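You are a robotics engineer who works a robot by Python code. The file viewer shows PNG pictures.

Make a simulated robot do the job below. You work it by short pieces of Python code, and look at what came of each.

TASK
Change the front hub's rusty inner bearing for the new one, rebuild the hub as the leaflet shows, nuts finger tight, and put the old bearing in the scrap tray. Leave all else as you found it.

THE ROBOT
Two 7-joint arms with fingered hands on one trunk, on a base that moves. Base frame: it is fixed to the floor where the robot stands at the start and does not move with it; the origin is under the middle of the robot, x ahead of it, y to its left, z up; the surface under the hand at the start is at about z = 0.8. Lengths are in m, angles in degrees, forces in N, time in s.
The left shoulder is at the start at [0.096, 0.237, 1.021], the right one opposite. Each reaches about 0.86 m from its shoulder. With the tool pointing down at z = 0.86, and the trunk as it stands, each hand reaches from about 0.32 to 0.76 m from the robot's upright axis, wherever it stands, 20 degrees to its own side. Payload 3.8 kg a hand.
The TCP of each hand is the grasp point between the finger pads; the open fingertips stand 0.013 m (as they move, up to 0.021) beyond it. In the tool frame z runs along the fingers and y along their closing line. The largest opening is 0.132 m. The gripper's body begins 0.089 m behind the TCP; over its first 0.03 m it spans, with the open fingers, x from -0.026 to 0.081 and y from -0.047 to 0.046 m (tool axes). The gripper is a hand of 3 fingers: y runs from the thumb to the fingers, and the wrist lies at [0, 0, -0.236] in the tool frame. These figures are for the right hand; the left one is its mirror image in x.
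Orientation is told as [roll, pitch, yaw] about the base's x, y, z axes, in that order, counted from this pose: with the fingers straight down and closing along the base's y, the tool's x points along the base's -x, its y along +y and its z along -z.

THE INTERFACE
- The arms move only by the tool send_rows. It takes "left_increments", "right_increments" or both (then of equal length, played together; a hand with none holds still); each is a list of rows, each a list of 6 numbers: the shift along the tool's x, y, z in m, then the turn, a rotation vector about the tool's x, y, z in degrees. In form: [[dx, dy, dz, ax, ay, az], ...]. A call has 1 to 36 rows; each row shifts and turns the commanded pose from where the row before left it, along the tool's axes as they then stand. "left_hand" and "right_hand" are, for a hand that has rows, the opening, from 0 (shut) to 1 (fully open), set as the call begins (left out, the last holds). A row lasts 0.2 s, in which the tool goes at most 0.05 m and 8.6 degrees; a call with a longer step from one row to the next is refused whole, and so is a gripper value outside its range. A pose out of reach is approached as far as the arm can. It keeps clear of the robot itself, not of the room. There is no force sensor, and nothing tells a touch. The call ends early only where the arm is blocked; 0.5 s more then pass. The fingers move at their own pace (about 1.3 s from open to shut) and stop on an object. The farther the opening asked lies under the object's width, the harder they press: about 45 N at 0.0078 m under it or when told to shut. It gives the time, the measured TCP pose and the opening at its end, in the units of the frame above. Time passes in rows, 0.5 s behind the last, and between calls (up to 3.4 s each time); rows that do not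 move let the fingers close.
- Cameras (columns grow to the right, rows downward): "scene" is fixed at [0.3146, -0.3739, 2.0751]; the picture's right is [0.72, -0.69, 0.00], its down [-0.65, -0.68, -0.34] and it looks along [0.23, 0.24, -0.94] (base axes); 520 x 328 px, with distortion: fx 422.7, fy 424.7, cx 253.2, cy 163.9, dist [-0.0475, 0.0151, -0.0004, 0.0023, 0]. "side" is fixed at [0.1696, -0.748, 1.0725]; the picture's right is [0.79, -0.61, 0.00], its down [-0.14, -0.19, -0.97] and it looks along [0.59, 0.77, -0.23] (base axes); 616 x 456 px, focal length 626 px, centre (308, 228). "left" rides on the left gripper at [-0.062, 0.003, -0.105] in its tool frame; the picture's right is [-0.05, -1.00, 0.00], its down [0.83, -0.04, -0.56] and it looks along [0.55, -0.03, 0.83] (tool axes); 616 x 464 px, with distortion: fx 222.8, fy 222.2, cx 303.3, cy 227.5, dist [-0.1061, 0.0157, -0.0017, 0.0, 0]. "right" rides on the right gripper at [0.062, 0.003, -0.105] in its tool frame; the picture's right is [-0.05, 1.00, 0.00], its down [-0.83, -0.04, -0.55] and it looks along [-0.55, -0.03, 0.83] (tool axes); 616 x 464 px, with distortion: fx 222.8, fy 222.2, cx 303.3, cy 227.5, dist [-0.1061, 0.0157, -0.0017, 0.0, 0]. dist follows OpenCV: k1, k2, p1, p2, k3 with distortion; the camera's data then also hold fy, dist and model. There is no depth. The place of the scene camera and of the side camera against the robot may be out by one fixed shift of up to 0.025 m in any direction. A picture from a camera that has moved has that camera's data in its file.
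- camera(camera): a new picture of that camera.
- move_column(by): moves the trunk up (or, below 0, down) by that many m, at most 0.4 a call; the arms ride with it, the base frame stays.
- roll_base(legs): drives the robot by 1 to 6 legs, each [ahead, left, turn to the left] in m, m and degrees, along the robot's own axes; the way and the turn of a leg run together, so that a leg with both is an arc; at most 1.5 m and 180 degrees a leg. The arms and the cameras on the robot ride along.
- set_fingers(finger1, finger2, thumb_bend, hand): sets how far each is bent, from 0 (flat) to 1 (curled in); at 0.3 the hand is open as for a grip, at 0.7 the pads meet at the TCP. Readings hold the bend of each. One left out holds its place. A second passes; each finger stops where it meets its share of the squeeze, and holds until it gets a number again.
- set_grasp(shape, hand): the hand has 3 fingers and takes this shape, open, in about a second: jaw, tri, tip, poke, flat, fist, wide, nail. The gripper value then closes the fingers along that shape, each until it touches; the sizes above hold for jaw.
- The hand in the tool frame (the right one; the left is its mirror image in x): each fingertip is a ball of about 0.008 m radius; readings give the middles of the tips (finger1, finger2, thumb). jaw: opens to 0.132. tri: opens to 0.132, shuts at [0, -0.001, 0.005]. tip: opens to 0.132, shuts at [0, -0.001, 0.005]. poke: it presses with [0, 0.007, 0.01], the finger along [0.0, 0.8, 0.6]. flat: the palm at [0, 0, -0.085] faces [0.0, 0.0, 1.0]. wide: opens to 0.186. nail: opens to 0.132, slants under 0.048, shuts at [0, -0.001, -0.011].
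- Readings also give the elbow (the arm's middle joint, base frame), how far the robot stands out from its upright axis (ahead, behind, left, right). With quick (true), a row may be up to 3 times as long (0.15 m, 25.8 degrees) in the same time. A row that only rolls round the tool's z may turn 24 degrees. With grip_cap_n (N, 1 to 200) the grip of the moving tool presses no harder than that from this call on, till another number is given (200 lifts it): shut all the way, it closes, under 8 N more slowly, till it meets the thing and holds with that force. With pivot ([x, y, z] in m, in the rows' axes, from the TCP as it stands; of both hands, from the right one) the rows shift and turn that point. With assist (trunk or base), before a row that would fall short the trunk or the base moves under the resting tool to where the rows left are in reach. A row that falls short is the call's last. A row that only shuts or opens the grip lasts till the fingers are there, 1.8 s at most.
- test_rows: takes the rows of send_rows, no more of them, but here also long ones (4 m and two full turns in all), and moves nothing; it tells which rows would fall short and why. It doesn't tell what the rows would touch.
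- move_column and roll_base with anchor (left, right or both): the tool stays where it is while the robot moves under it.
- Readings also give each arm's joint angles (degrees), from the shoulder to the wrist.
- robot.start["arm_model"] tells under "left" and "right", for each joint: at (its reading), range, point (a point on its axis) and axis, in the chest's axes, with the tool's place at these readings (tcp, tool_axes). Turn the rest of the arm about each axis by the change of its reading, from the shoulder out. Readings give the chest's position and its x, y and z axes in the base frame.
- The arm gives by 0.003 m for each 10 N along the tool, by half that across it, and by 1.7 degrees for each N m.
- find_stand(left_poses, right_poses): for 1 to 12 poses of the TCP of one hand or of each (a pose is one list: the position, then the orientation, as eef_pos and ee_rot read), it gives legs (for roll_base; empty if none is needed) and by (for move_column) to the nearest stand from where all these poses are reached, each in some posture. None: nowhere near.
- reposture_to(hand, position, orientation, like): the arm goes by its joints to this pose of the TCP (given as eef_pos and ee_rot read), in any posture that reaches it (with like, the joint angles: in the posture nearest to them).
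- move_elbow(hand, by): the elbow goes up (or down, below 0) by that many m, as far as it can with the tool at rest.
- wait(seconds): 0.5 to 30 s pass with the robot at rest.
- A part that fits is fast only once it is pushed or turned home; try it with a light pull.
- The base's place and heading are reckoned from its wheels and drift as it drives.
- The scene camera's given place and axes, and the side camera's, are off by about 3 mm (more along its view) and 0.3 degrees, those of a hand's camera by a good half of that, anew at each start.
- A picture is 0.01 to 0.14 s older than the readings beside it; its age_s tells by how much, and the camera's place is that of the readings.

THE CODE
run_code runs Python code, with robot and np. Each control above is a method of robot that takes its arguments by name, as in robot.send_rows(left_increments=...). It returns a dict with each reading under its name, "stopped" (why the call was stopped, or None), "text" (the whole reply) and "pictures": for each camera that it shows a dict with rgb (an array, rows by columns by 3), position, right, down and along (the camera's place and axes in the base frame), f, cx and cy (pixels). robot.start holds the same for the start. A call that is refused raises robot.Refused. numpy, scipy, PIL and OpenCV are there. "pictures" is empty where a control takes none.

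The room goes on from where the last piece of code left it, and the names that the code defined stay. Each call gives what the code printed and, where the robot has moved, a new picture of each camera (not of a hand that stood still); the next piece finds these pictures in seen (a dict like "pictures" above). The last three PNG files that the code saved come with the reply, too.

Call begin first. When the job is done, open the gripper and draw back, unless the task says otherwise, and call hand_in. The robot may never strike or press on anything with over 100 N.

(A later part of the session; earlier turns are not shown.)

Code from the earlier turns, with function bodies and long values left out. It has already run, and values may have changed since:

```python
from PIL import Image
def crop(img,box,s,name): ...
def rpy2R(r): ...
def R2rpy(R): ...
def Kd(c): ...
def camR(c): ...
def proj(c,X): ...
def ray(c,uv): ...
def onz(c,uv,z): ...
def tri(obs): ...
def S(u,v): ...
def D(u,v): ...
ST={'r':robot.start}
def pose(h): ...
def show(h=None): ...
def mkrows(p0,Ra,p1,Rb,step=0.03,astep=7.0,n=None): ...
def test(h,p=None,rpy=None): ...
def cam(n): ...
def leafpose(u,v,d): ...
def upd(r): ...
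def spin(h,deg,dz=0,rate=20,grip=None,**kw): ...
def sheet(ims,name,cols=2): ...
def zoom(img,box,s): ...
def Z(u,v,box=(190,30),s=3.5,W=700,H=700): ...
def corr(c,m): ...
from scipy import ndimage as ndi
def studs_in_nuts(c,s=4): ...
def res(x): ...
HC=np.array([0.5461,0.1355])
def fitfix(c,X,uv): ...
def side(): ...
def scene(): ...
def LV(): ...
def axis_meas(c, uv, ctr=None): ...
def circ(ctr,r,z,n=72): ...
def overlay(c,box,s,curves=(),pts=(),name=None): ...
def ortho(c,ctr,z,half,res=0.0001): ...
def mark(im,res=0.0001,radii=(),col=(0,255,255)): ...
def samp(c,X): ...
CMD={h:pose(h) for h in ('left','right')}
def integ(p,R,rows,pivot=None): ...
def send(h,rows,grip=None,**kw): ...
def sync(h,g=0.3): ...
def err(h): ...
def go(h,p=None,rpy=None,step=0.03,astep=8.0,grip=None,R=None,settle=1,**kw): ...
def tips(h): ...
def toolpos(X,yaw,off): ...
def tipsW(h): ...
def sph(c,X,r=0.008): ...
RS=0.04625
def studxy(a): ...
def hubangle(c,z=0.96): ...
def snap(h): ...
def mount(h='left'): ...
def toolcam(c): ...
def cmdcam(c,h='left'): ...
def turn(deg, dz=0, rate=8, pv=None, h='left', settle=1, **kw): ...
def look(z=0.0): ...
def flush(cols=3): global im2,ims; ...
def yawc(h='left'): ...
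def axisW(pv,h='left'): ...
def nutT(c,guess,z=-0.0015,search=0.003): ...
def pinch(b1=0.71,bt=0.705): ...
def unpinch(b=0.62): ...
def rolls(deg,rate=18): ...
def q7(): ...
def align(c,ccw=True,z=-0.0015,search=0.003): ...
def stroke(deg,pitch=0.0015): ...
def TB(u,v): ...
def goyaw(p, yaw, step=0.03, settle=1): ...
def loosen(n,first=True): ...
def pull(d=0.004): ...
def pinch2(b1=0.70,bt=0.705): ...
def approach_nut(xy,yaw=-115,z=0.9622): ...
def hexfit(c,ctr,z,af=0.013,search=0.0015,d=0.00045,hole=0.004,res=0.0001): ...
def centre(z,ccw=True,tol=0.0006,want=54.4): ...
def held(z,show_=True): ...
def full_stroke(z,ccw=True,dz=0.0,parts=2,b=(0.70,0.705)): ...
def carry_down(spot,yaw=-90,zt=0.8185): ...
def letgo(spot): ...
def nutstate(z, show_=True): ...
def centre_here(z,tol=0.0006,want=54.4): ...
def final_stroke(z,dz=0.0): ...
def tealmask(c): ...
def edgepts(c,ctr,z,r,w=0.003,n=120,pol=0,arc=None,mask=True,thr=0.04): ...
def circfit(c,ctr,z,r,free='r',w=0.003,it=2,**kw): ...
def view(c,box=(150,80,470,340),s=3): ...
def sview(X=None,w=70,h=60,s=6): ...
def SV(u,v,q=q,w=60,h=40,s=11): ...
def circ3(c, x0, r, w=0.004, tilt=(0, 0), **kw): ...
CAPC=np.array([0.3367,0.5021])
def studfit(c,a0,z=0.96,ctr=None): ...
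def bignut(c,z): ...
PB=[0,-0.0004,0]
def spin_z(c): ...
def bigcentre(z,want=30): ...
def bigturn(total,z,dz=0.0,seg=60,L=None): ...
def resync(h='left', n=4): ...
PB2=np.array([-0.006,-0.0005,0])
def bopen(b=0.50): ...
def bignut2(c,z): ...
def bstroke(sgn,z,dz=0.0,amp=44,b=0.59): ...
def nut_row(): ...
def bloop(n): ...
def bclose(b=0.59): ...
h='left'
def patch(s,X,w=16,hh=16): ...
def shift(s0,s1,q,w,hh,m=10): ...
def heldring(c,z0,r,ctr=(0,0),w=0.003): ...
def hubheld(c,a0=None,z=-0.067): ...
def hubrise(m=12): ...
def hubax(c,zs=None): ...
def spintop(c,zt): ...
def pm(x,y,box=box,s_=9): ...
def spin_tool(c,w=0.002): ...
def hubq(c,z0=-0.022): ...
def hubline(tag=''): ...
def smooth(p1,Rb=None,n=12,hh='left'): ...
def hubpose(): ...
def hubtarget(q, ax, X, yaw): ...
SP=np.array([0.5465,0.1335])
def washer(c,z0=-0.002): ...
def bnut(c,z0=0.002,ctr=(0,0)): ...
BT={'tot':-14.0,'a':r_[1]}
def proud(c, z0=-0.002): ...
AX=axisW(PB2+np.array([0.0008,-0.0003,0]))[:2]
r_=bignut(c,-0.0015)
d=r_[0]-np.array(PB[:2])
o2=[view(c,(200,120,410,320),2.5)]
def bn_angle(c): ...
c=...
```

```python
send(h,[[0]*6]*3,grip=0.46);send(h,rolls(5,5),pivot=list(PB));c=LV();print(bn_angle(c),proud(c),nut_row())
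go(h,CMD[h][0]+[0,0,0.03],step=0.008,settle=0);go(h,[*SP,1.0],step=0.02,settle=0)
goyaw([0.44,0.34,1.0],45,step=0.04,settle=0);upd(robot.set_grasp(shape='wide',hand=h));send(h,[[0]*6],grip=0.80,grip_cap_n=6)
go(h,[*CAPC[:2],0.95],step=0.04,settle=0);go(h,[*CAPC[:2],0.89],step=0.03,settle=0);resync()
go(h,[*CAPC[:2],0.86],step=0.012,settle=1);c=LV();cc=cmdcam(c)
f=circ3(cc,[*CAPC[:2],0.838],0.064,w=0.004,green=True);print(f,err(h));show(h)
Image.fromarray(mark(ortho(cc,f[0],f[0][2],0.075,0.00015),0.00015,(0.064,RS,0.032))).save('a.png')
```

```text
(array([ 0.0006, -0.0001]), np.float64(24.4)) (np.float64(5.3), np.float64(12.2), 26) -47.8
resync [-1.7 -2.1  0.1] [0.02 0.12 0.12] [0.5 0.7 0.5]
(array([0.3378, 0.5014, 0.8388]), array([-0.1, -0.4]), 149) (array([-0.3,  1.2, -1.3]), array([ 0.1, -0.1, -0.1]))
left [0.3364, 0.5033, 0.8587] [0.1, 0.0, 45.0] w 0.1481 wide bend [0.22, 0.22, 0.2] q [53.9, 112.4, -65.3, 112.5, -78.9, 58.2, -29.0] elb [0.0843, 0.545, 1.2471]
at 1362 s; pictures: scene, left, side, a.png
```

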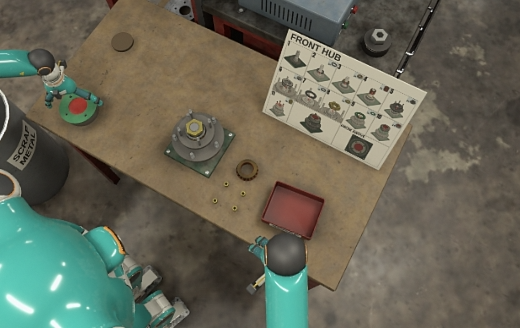

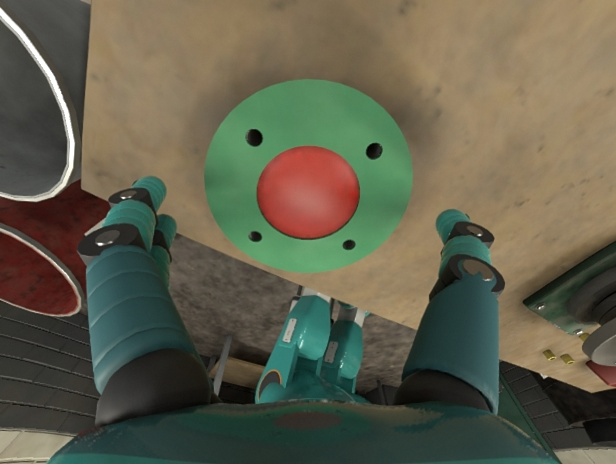

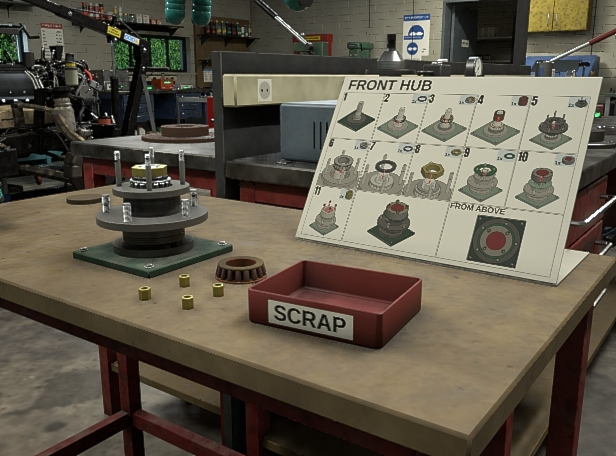

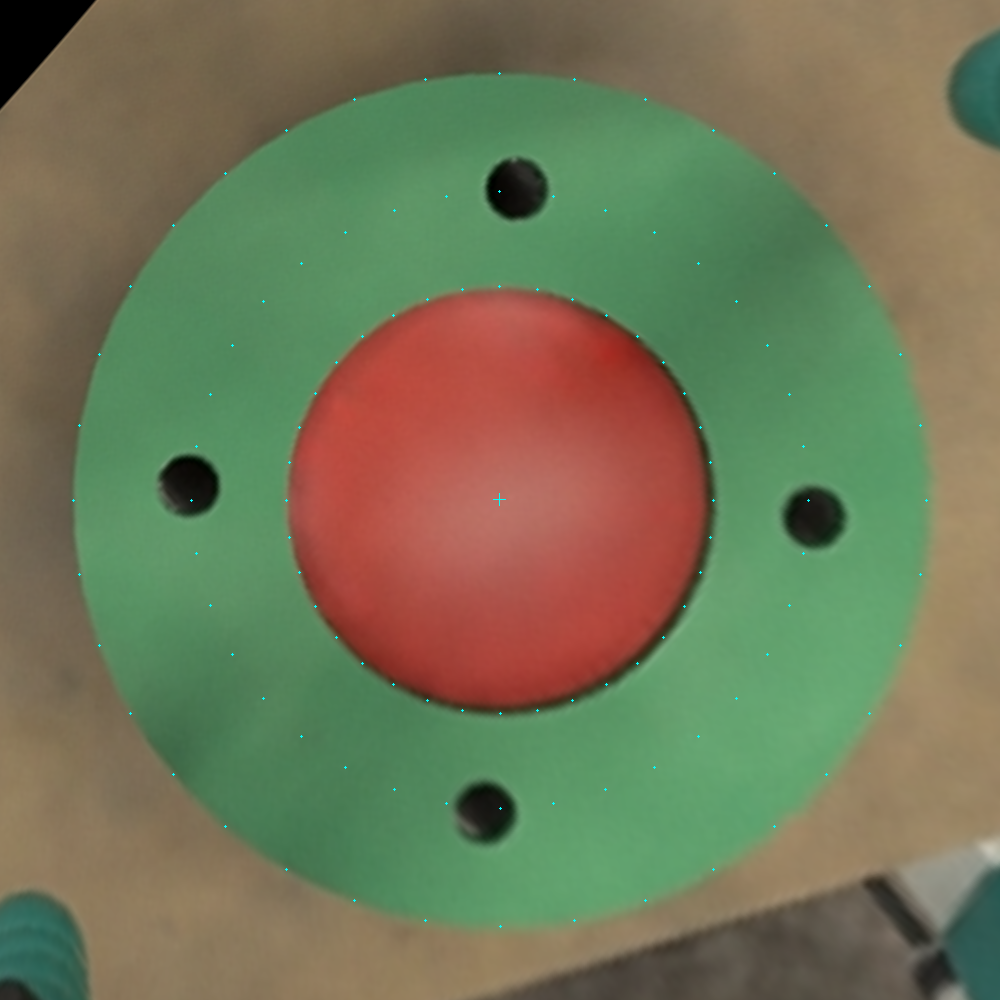

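```python
GK=f[0][:2].copy()
go(h,[*GK,0.8404],step=0.005,settle=1)
def gask(c,z0=0.0016):
    tc=toolcam(c);q_,t,n=circ3(tc,[0,0,z0],0.064,w=0.004,green=True);return (q_*1000).round(1),t,n
print(gask(LV()),err(h))
send(h,[[0]*6]*2,grip=0.72);send(h,[[0]*6]*6,grip=0.63,grip_cap_n=6);c=LV();print(gask(c),tips(h).tolist(),ST['r']['left_grip_width'])
o2=[view(c,(150,60,460,330),2.2)]
go(h,[*GK,0.852],step=0.003,settle=1);c=LV();print(gask(c),ST['r']['left_grip_width'],err(h));o2.append(view(c,(150,60,460,330),2.2))
go(h,[*GK,0.875],step=0.006,settle=1);c=LV();print(gask(c),ST['r']['left_grip_width'],err(h));o2.append(view(c,(150,60,460,330),2.2))
sheet(o2,'a.png',2)
```

```text
(array([ 0.1, -1.2,  2.6]), array([-0.3,  0.4]), 152) (array([-0.4,  2.9,  0.9]), array([ 0.1, -0.1, -0.1]))
(array([0.4, 0.3, 2. ]), array([0.1, 1.1]), 127) [[-0.0121, 0.0678, 0.0053], [0.0127, 0.0679, 0.0047], [-0.0002, -0.0692, 0.0049]] 0.1197
(array([ 0.6, -0. ,  2.5]), array([-0.2,  0.3]), 117) 0.1197 (array([-0.6,  2.8,  1.4]), array([-0.1, -0.1, -0. ]))
(array([ 0.6, -0. ,  2.6]), array([-0.4,  0.2]), 120) 0.1197 (array([-1. ,  1.4,  0.2]), array([-0.,  0., -0.]))
at 1369 s; pictures: scene, left, side, a.png
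```

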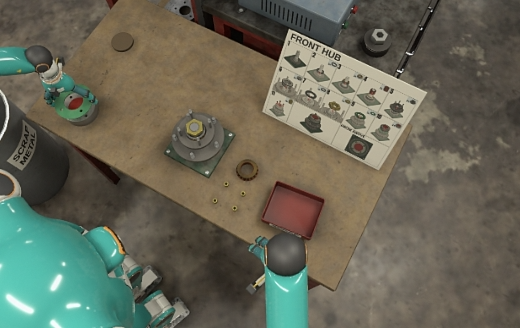

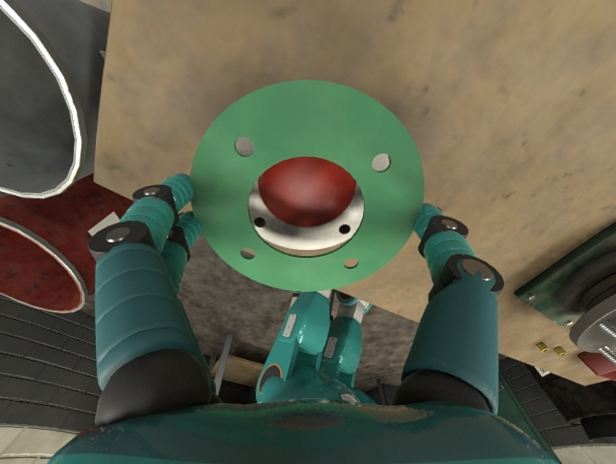

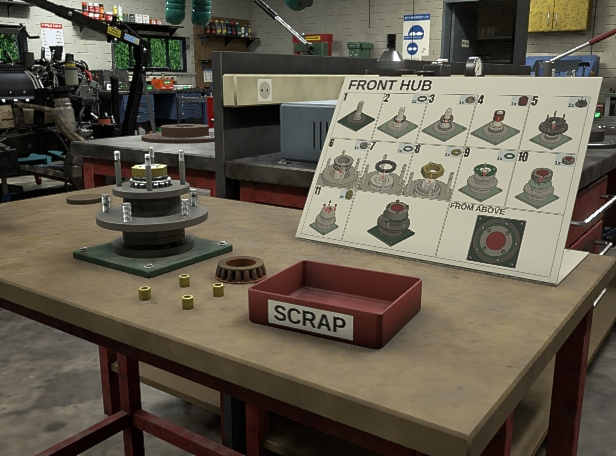

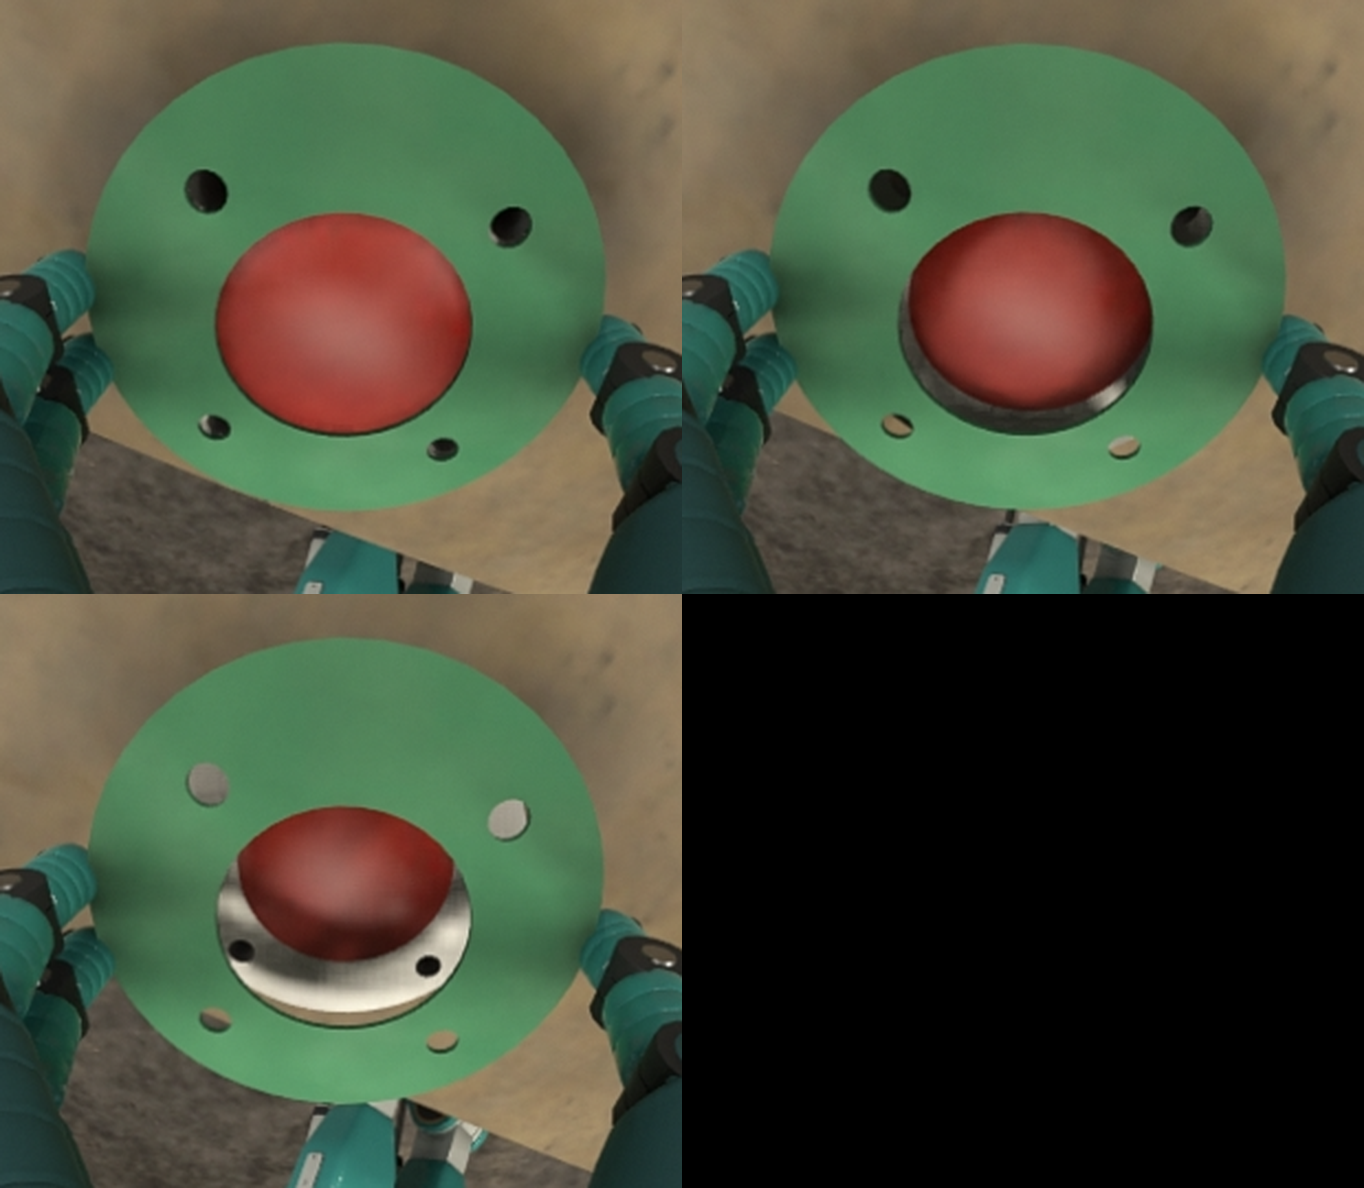

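```python
def gholes(c,z0=0.001,a0=None):
    tc=toolcam(c);res=0.0002;half=0.06;im=ortho(tc,[0,0],z0,half,res).astype(float);n=im.shape[0];c0=(n-1)/2
    m=~((im[...,1]-im[...,0])>0.13*(im[...,1]+10));lab,k=ndi.label(m);P=[]
    for i in range(1,k+1):
        yy,xx=np.nonzero(lab==i);A=len(yy)*res*res
        if 3e-5<A<1.1e-4:
            p=np.array([-(yy.mean()-c0),-(xx.mean()-c0)])*res
            if 0.04<np.linalg.norm(p)<0.053: P.append(p)
    P=np.array(P)
    if len(P)!=4: return None,P
    m_=P.mean(0);d=P-m_;ang=np.degrees(np.arctan2(d[:,1],d[:,0]))%90;sc_=np.linalg.norm(d,axis=1).mean()/RS
    cp=tc['position'];X=cp+(np.r_[m_,z0]-cp)/sc_
    return X,ang.round(1),np.linalg.norm(d,axis=1).round(4)
g=gholes(c);print(g)
GX=g[0];ga=g[1].mean()
# tool-frame hole angle a -> world angle 180+yaw-a
yawG=(-27.1-180+ga)%90;print('yaw',yawG)
smooth([0.37,0.45,1.0],n=9);smooth(toolpos([*HC,0.995],yawG,[GX[0],GX[1],0]),rpy2R([0,0,yawG]),n=14);resync()
go(h,toolpos([*HC,0.969],yawG,[GX[0],GX[1],0]),[0,0,yawG],step=0.007,settle=1)
c=LV();print(gask(c),gholes(c),err(h))
Image.fromarray(view(c,(190,90,430,310),5)).save('a.png');Image.fromarray(sview(np.r_[HC,0.955],55,30,10)).save('b.png')
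```

```text
(array([-0.0001,  0.0001,  0.0023]), array([48.8, 48.9, 48.6, 48.2]), array([0.0462, 0.0452, 0.0456, 0.0459]))
yaw 21.525000000000006
resync [ 0.7  2.7 -0.5] [ 0.12 -0.17  0.18] [0.1 0.5 0.7]
(array([ 0.6, -0.6,  3.1]), array([-0.6,  1.7]), 98) (array([-0.0001, -0.0007,  0.0022]), array([48.9, 49.1, 48.7, 48.3]), array([0.0462, 0.0452, 0.0457, 0.0458])) (array([ 1. , -0.8,  0.3]), array([-0.2,  0.2,  0.1]))
at 1378 s; pictures: scene, left, side, a.png, b.png
```

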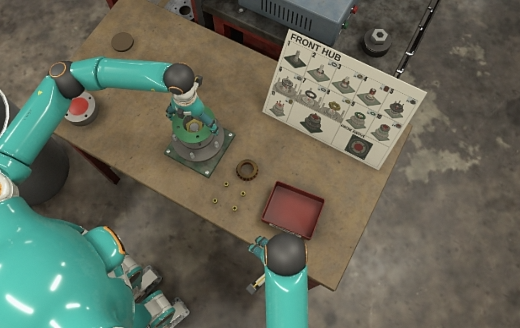

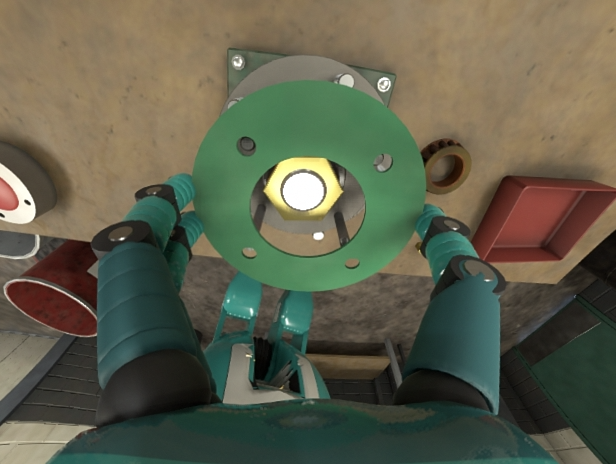

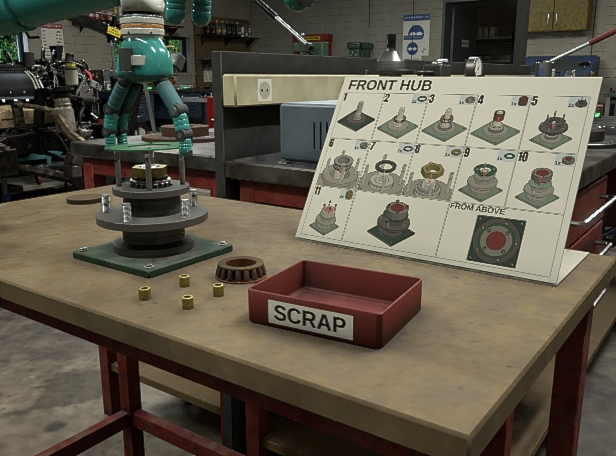

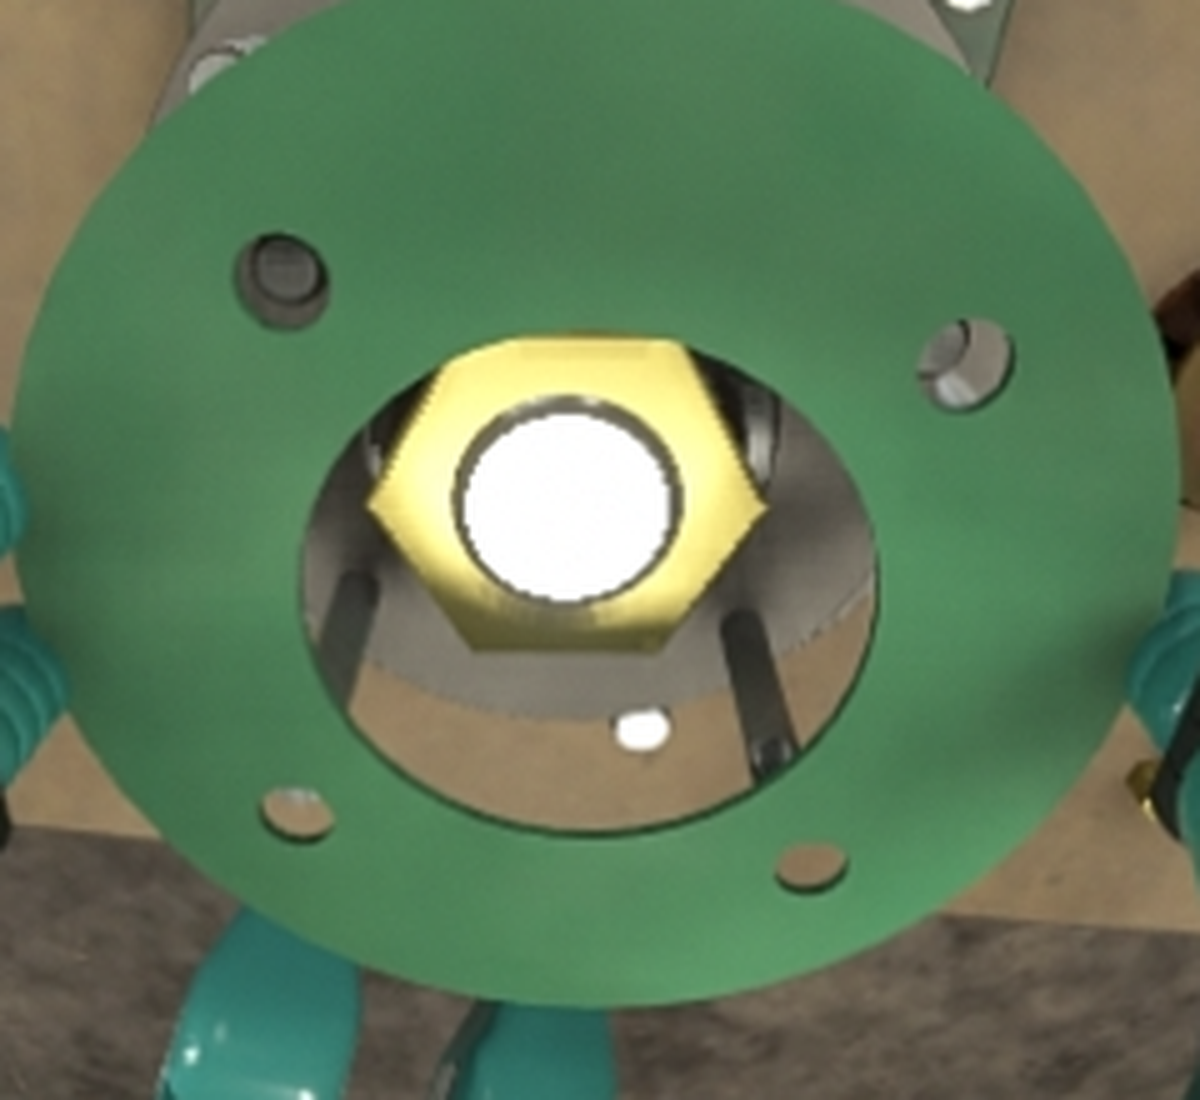

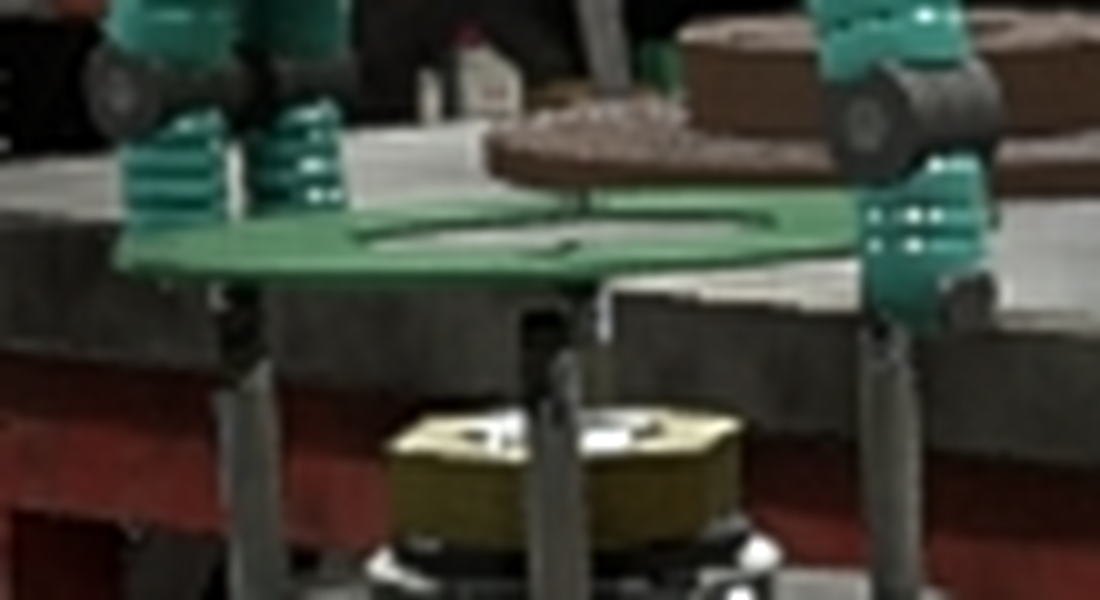

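```python
tc=toolcam(c)
f=circfit(tc,[0,0.001],0.0335,0.0135,free='z',w=0.002,pol=-1);f1=circfit(tc,[0,0.001],0.0335,0.0135,free='',w=0.002,pol=-1);print('spindle',f,f1)
print('nut',hexfit(tc,f1[0][:2],0.0335,af=0.046,search=0.003,hole=0.0152,res=0.0002,d=0.0007),yawc())
for uv in ((287,270),(933,345)):
    X=onz(tc,np.array([190+(uv[0]+.5)/5-.5,90+(uv[1]+.5)/5-.5]),0.009);print(X.round(4),np.degrees(np.arctan2(*(X[:2]-f1[0][:2])[::-1]))%90,np.linalg.norm(X[:2]-f1[0][:2]))
for uv in ((282,281),(966,364)):
    print('hole',onz(tc,np.array([190+(uv[0]+.5)/5-.5,90+(uv[1]+.5)/5-.5]),0.0022).round(4))
```

```text
spindle (array([0.0006, 0.0017, 0.0314, 0.0135]), 118) (array([0.0015, 0.0016, 0.0335, 0.0135]), 91)
nut (array([0.0009, 0.0018]), 58.8, 14.8) 21.525000000000155
[-0.0343  0.0312  0.009 ] 50.43873845273802 0.046460833687134065
[-0.0304 -0.0342  0.009 ] 48.35333606177409 0.047996787804846563
hole [-0.0349  0.0302  0.0022]
hole [-0.0306 -0.0356  0.0022]
at 1378 s; pictures: none, as the robot has not moved
```

```python
send(h,[[0.0004,0.002,0,0,0,0.7],[0,0,0.003,0,0,0],[0]*6])
c=LV();tc=toolcam(c);print(gholes(c),circfit(tc,[0,0.001],0.029,0.0135,free='z',w=0.002,pol=-1),err(h))
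def holeviews(c,z,ctr,a0,half=0.008,res=0.00004):
    tc=toolcam(c);return [mark(ortho(tc,np.array(ctr[:2])+RS*np.array([np.cos(np.radians(a0+90*k)),np.sin(np.radians(a0+90*k))]),z,half,res),res,()) for k in range(4)]
sheet(holeviews(c,0.0022,[0,-0.0007],48.7),'a.png',2)
```

```text
(array([-0.0001, -0.0002,  0.0021]), array([49. , 49.2, 48.7, 48.5]), array([0.0463, 0.0452, 0.0457, 0.0459])) (array([ 0.0004, -0.0009,  0.0296,  0.0135]), 120) (array([ 0.8, -1.4, -0.8]), array([-0.2,  0.2,  0.1]))
at 1379 s; pictures: scene, side, a.png
```

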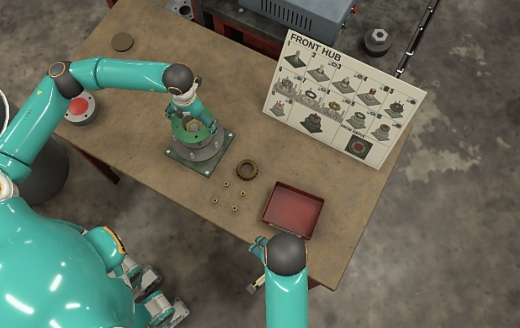

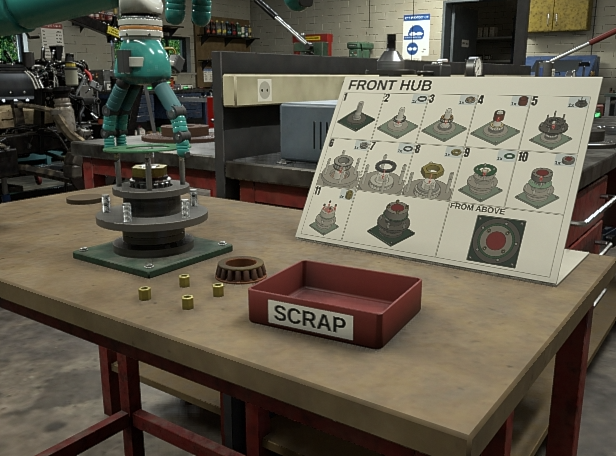

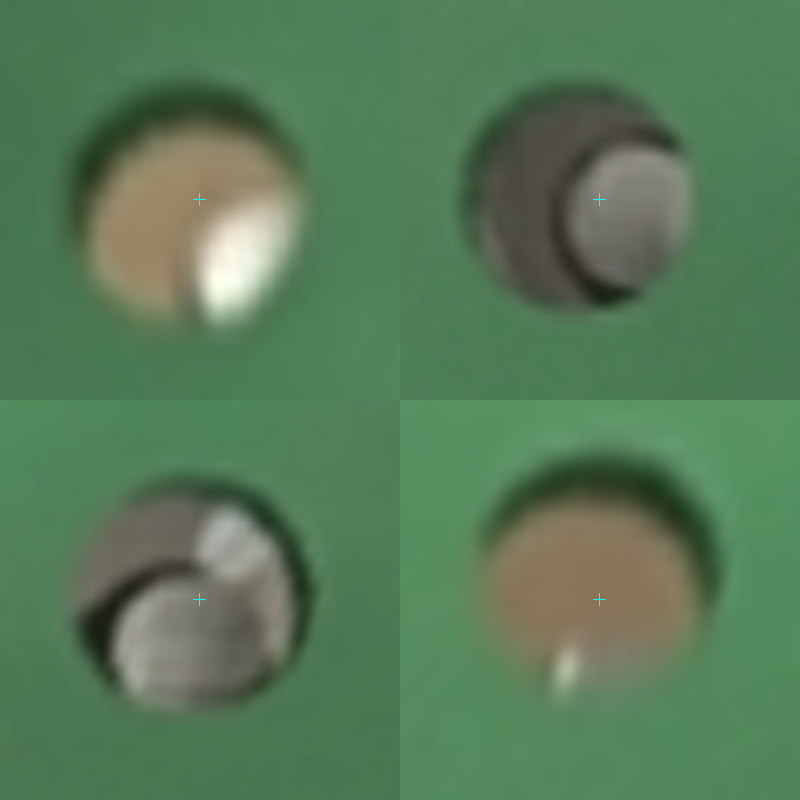

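```python
send(h,[[0,-0.0011,0,0,0,-0.5],[0,0,0.003,0,0,0],[0]*6])
c=LV();print(gask(c),err(h));o=holeviews(c,0.0022,[0,-0.0003],48.8)
send(h,[[0,0,0.002,0,0,0]]*3+[[0]*6]);c=LV();print(gask(c),err(h),CMD[h][0]);o+=holeviews(c,0.0022,[0,-0.0003],48.8)
sheet(o,'a.png',4);Image.fromarray(sview(np.r_[HC,0.955],55,30,10)).save('b.png')
```

```text
(array([ 0.6, -0. ,  3.1]), array([-0.9,  1.6]), 105) (array([ 1.3, -1.3, -0.5]), array([-0.1,  0.3,  0.2]))
(array([0.6, 0. , 3.2]), array([-0.7,  1.7]), 101) (array([-0.7, -0.2, -1.3]), array([-0.1,  0.3,  0.2])) [0.5453 0.136  0.957 ]
at 1381 s; pictures: scene, left, side, a.png, b.png
```

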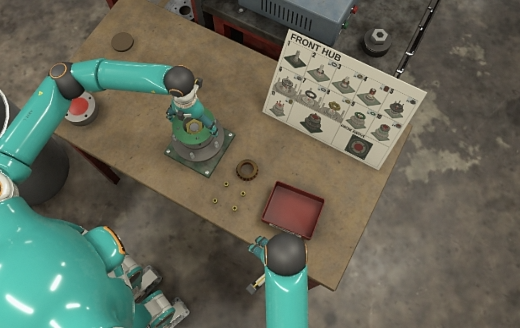

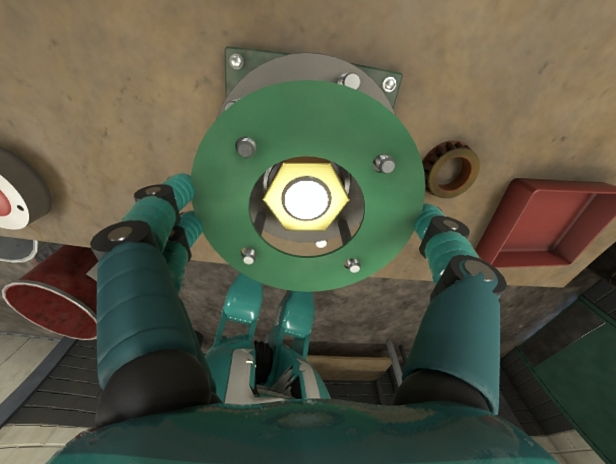

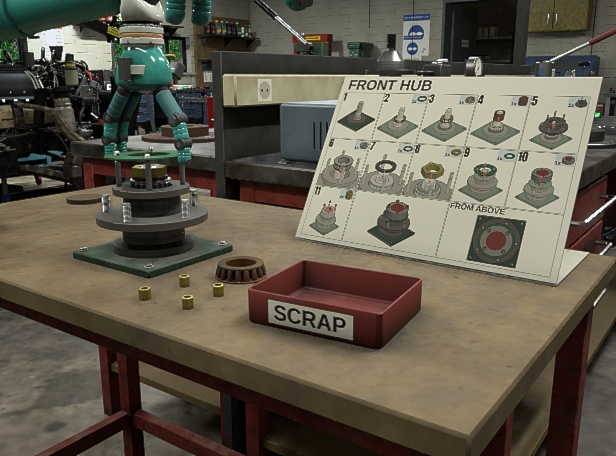

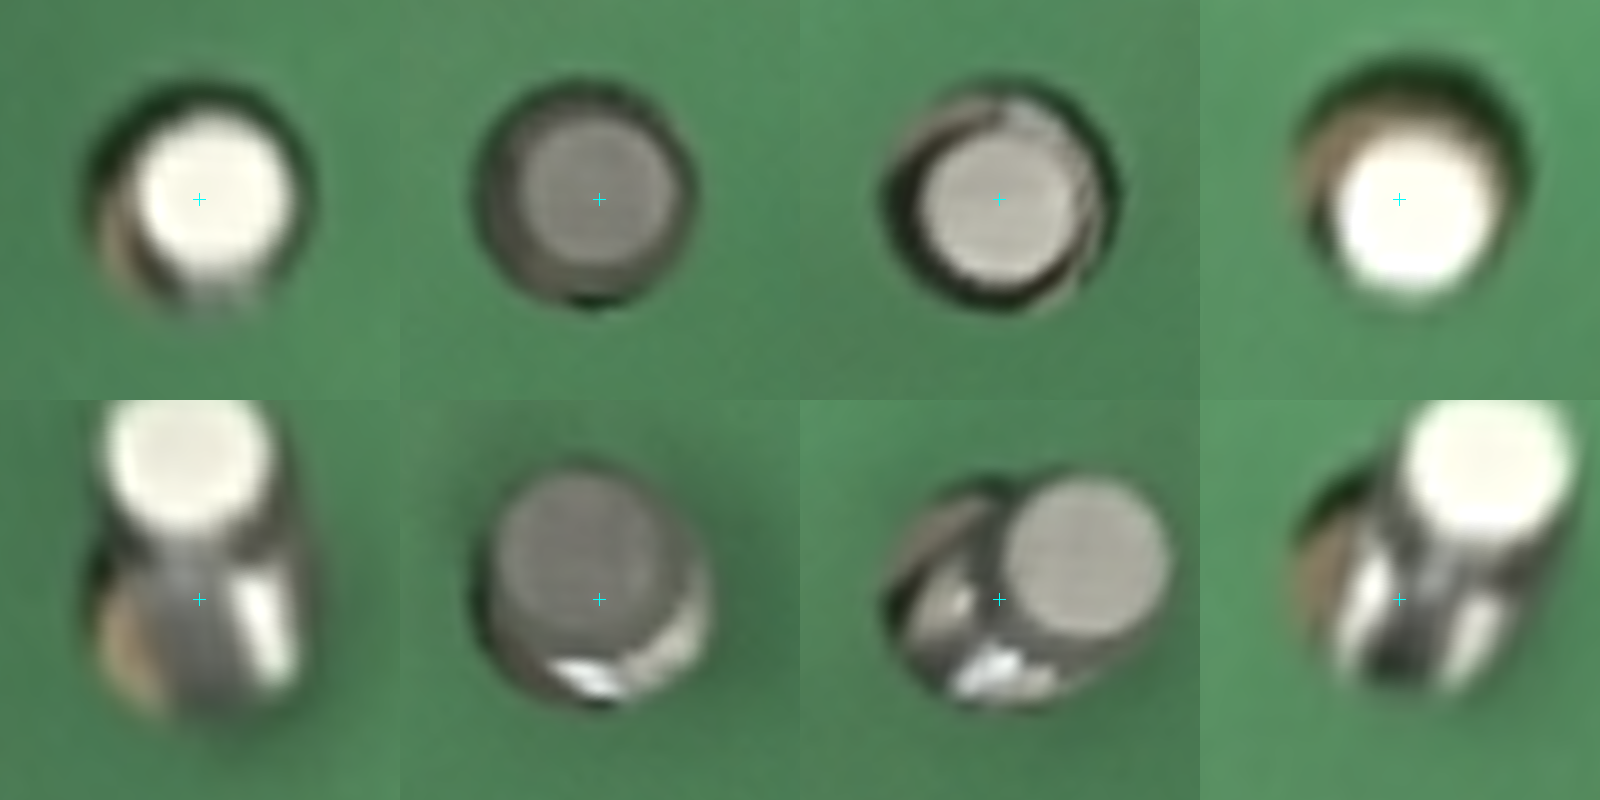

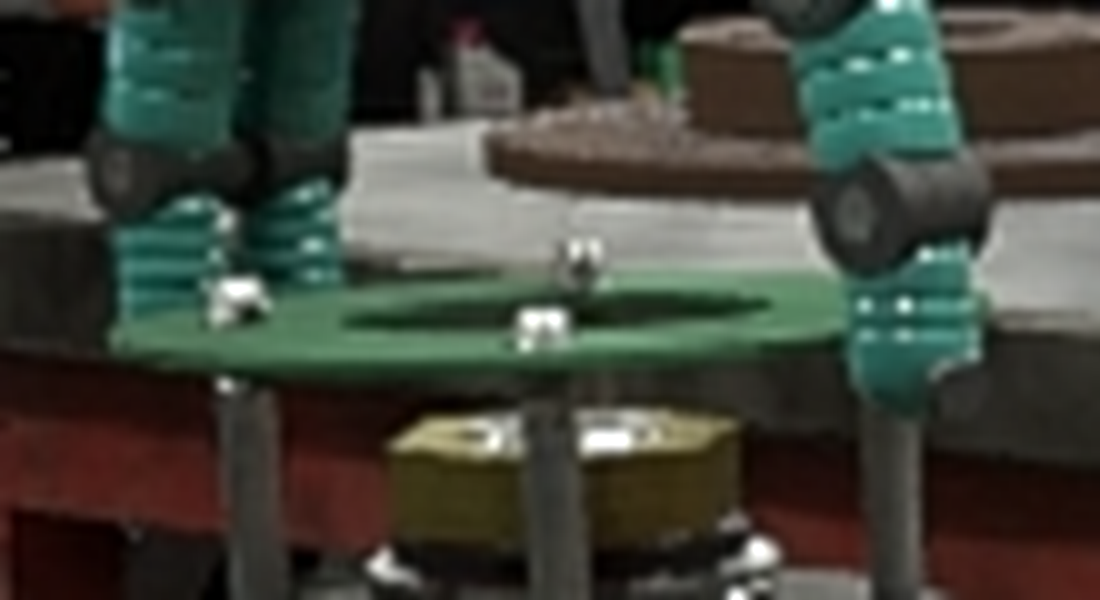

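```python
send(h,[[0,-0.0005,0,0,0,0]]);P=CMD[h][0][:2].copy();o=[];ok=True
for z,st in ((0.94,0.004),(0.922,0.004),(0.914,0.003),(0.9105,0.002)):
    go(h,[*P,z],step=st,settle=0);c=LV();g=gask(c);print(z,g,err(h));o.append(sview(np.r_[HC,0.92],55,32,6))
    if abs(g[1]).max()>4 or g[0][2]<0: ok=False;break
if ok:
    send(h,[[0]*6]*3,grip=0.70);send(h,[[0]*6]*2,grip=0.82);go(h,[*P,0.935],step=0.006,settle=0);go(h,[*P,0.99],step=0.02,settle=1)
    c=LV();cc=cmdcam(c);print(circ3(cc,[*P,0.908],0.064,w=0.003,green=True),studfit(cc,-27),hexfit(cc,P,0.9355,af=0.046,search=0.003,hole=0.0152,res=0.0002,d=0.0007),nut_row())
    Image.fromarray(view(c,(200,80,410,270),5)).save('a.png');o.append(sview(np.r_[HC,0.92],55,32,6))
sheet(o,'b.png',2)
```

```text
0.94 (array([ 1. ,  0.2, -2.4]), array([-0.5, -0.3]), 95) (array([ 0.3, -1.6,  3.7]), array([-0.2,  0.1,  0.2]))
at 1383 s; pictures: scene, left, side, b.png
```

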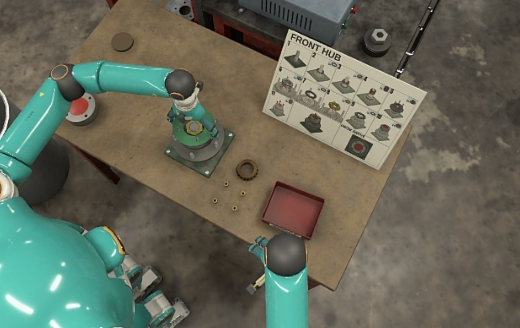

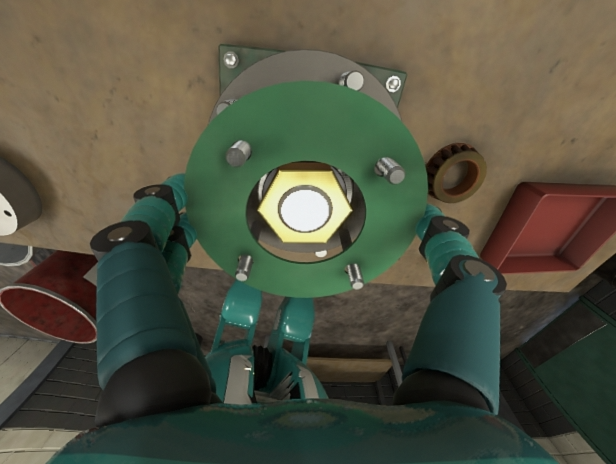

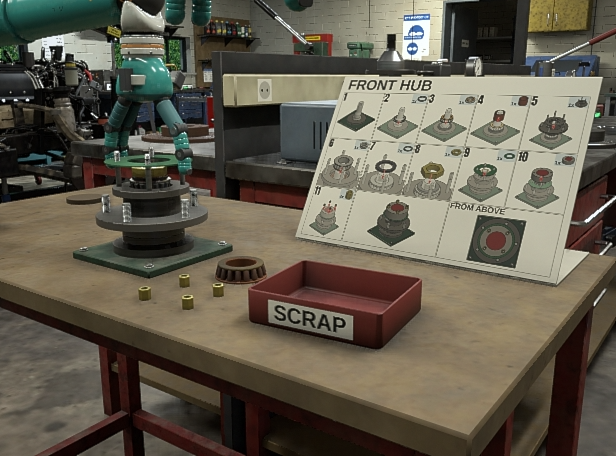

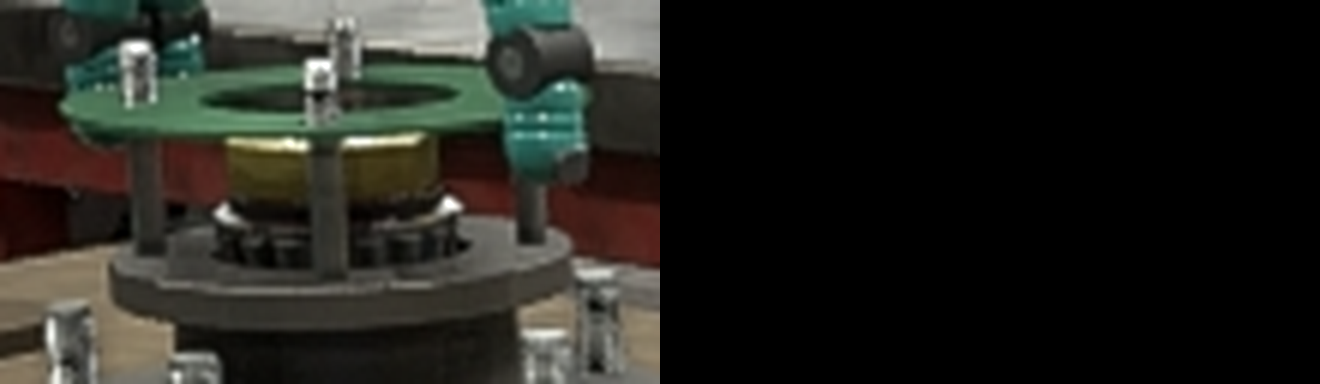

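```python
go(h,[*P,0.9425],step=0.002,settle=1);c=LV();g=gask(c,-0.002);print(g,err(h),tips(h).tolist())
tc=toolcam(c);zs=CMD[h][0][2]
sf=studfit(tc,48.8,z=-0.0165,ctr=[0,0]);print('studs',sf,circfit(tc,[0,0],0.007,0.0135,free='z',w=0.002,pol=-1))
print('inner',circfit(tc,[0,0],-0.003,0.0316,free='r',w=0.002))
sheet(holeviews(c,g[0][2]/1000-0.001,[0.0003,0.0002],48.8,0.009,0.00004),'a.png',2);Image.fromarray(sview(np.r_[HC,0.945],55,30,10)).save('b.png')
```

```text
(array([ 0.7,  0.2, -1.9]), array([-0.3, -0.1]), 93) (array([ 0.4, -1.2, -0.5]), array([-0.2,  0.1,  0.2])) [[-0.0123, 0.0674, 0.0054], [0.012, 0.0677, 0.0045], [-0.0004, -0.0694, 0.0038]]
studs (array([-0.0001, -0.0003]), array([48.4, 48. , 48.7, 48.2]), array([0.0466, 0.0469, 0.0468, 0.0467])) (array([0.0003, 0.0007, 0.0063, 0.0135]), 120)
inner (array([ 0.0002,  0.0003, -0.003 ,  0.0315]), 85)
at 1384 s; pictures: scene, side, a.png, b.png
```

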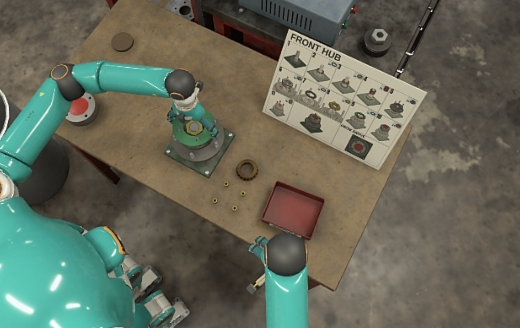

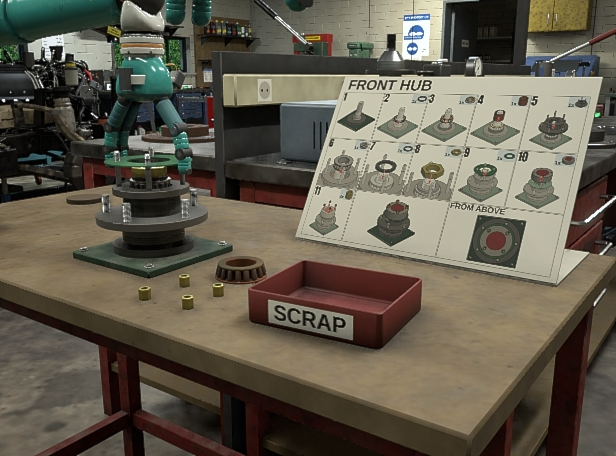

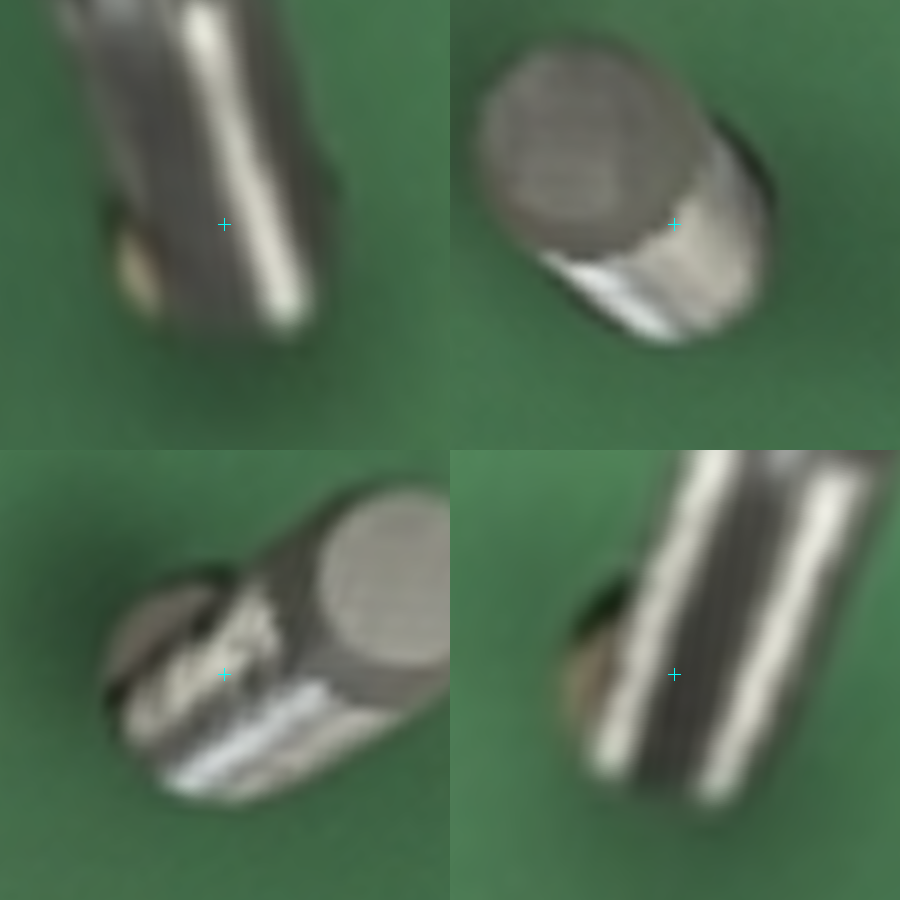

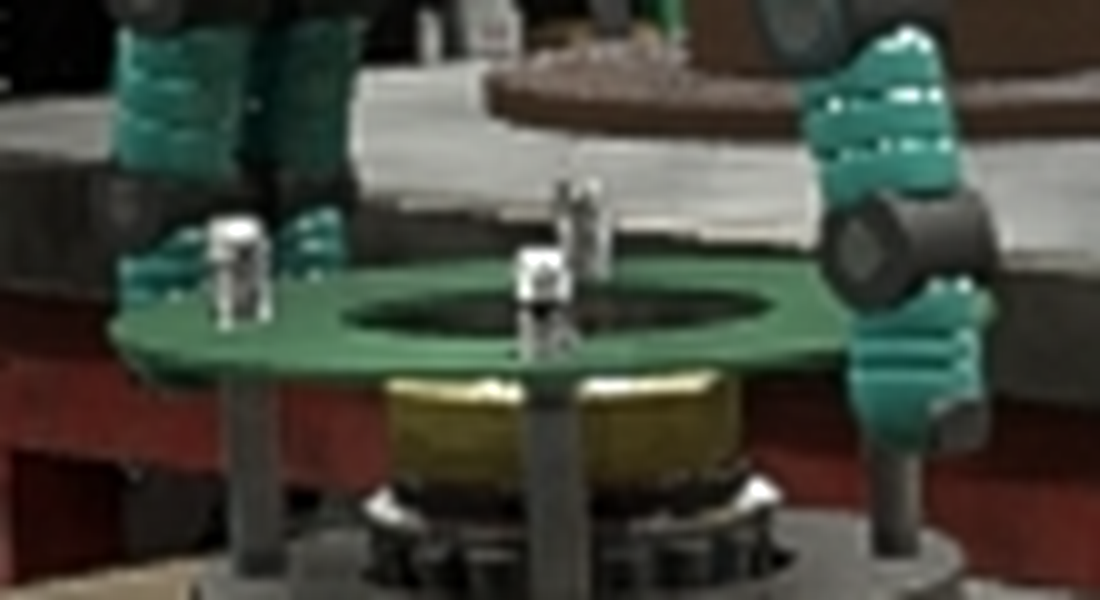

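```python
send(h,[[0,0,-0.0015,0,0,0],[-0.0004,-0.0006,0,0,0,-0.5],[0]*6]);c=LV();tc=toolcam(c)
print(gask(c,-0.002),studfit(tc,48.8,z=-0.015,ctr=[0,0]),circfit(tc,[0,0],-0.003,0.0316,free='r',w=0.002))
o=holeviews(c,-0.003,[0.0003,0.0002],48.8,0.008,0.00004)
send(h,[[0,0,0.0015,0,0,0]]*4+[[0]*6]);c=LV();print(gask(c,-0.002),err(h),CMD[h][0])
o+=holeviews(c,-0.003,[0.0003,0.0002],48.8,0.008,0.00004);sheet(o,'a.png',4);Image.fromarray(sview(np.r_[HC,0.945],55,30,10)).save('b.png')
```

```text
(array([ 0.8,  0.1, -1.3]), array([-1. , -0.2]), 96) (array([ 0.0003, -0.0004]), array([48.5, 48.4, 49. , 48.5]), array([0.047 , 0.0471, 0.047 , 0.0467])) (array([-0.0007,  0.0004, -0.003 ,  0.0309]), 88)
(array([ 1. ,  0.3, -5.1]), array([-0.4, -0.2]), 90) (array([-0.4, -1.8,  2.1]), array([-0.3,  0.1,  0.1])) [0.5461 0.1351 0.938 ]
at 1386 s; pictures: scene, left, side, a.png, b.png
```

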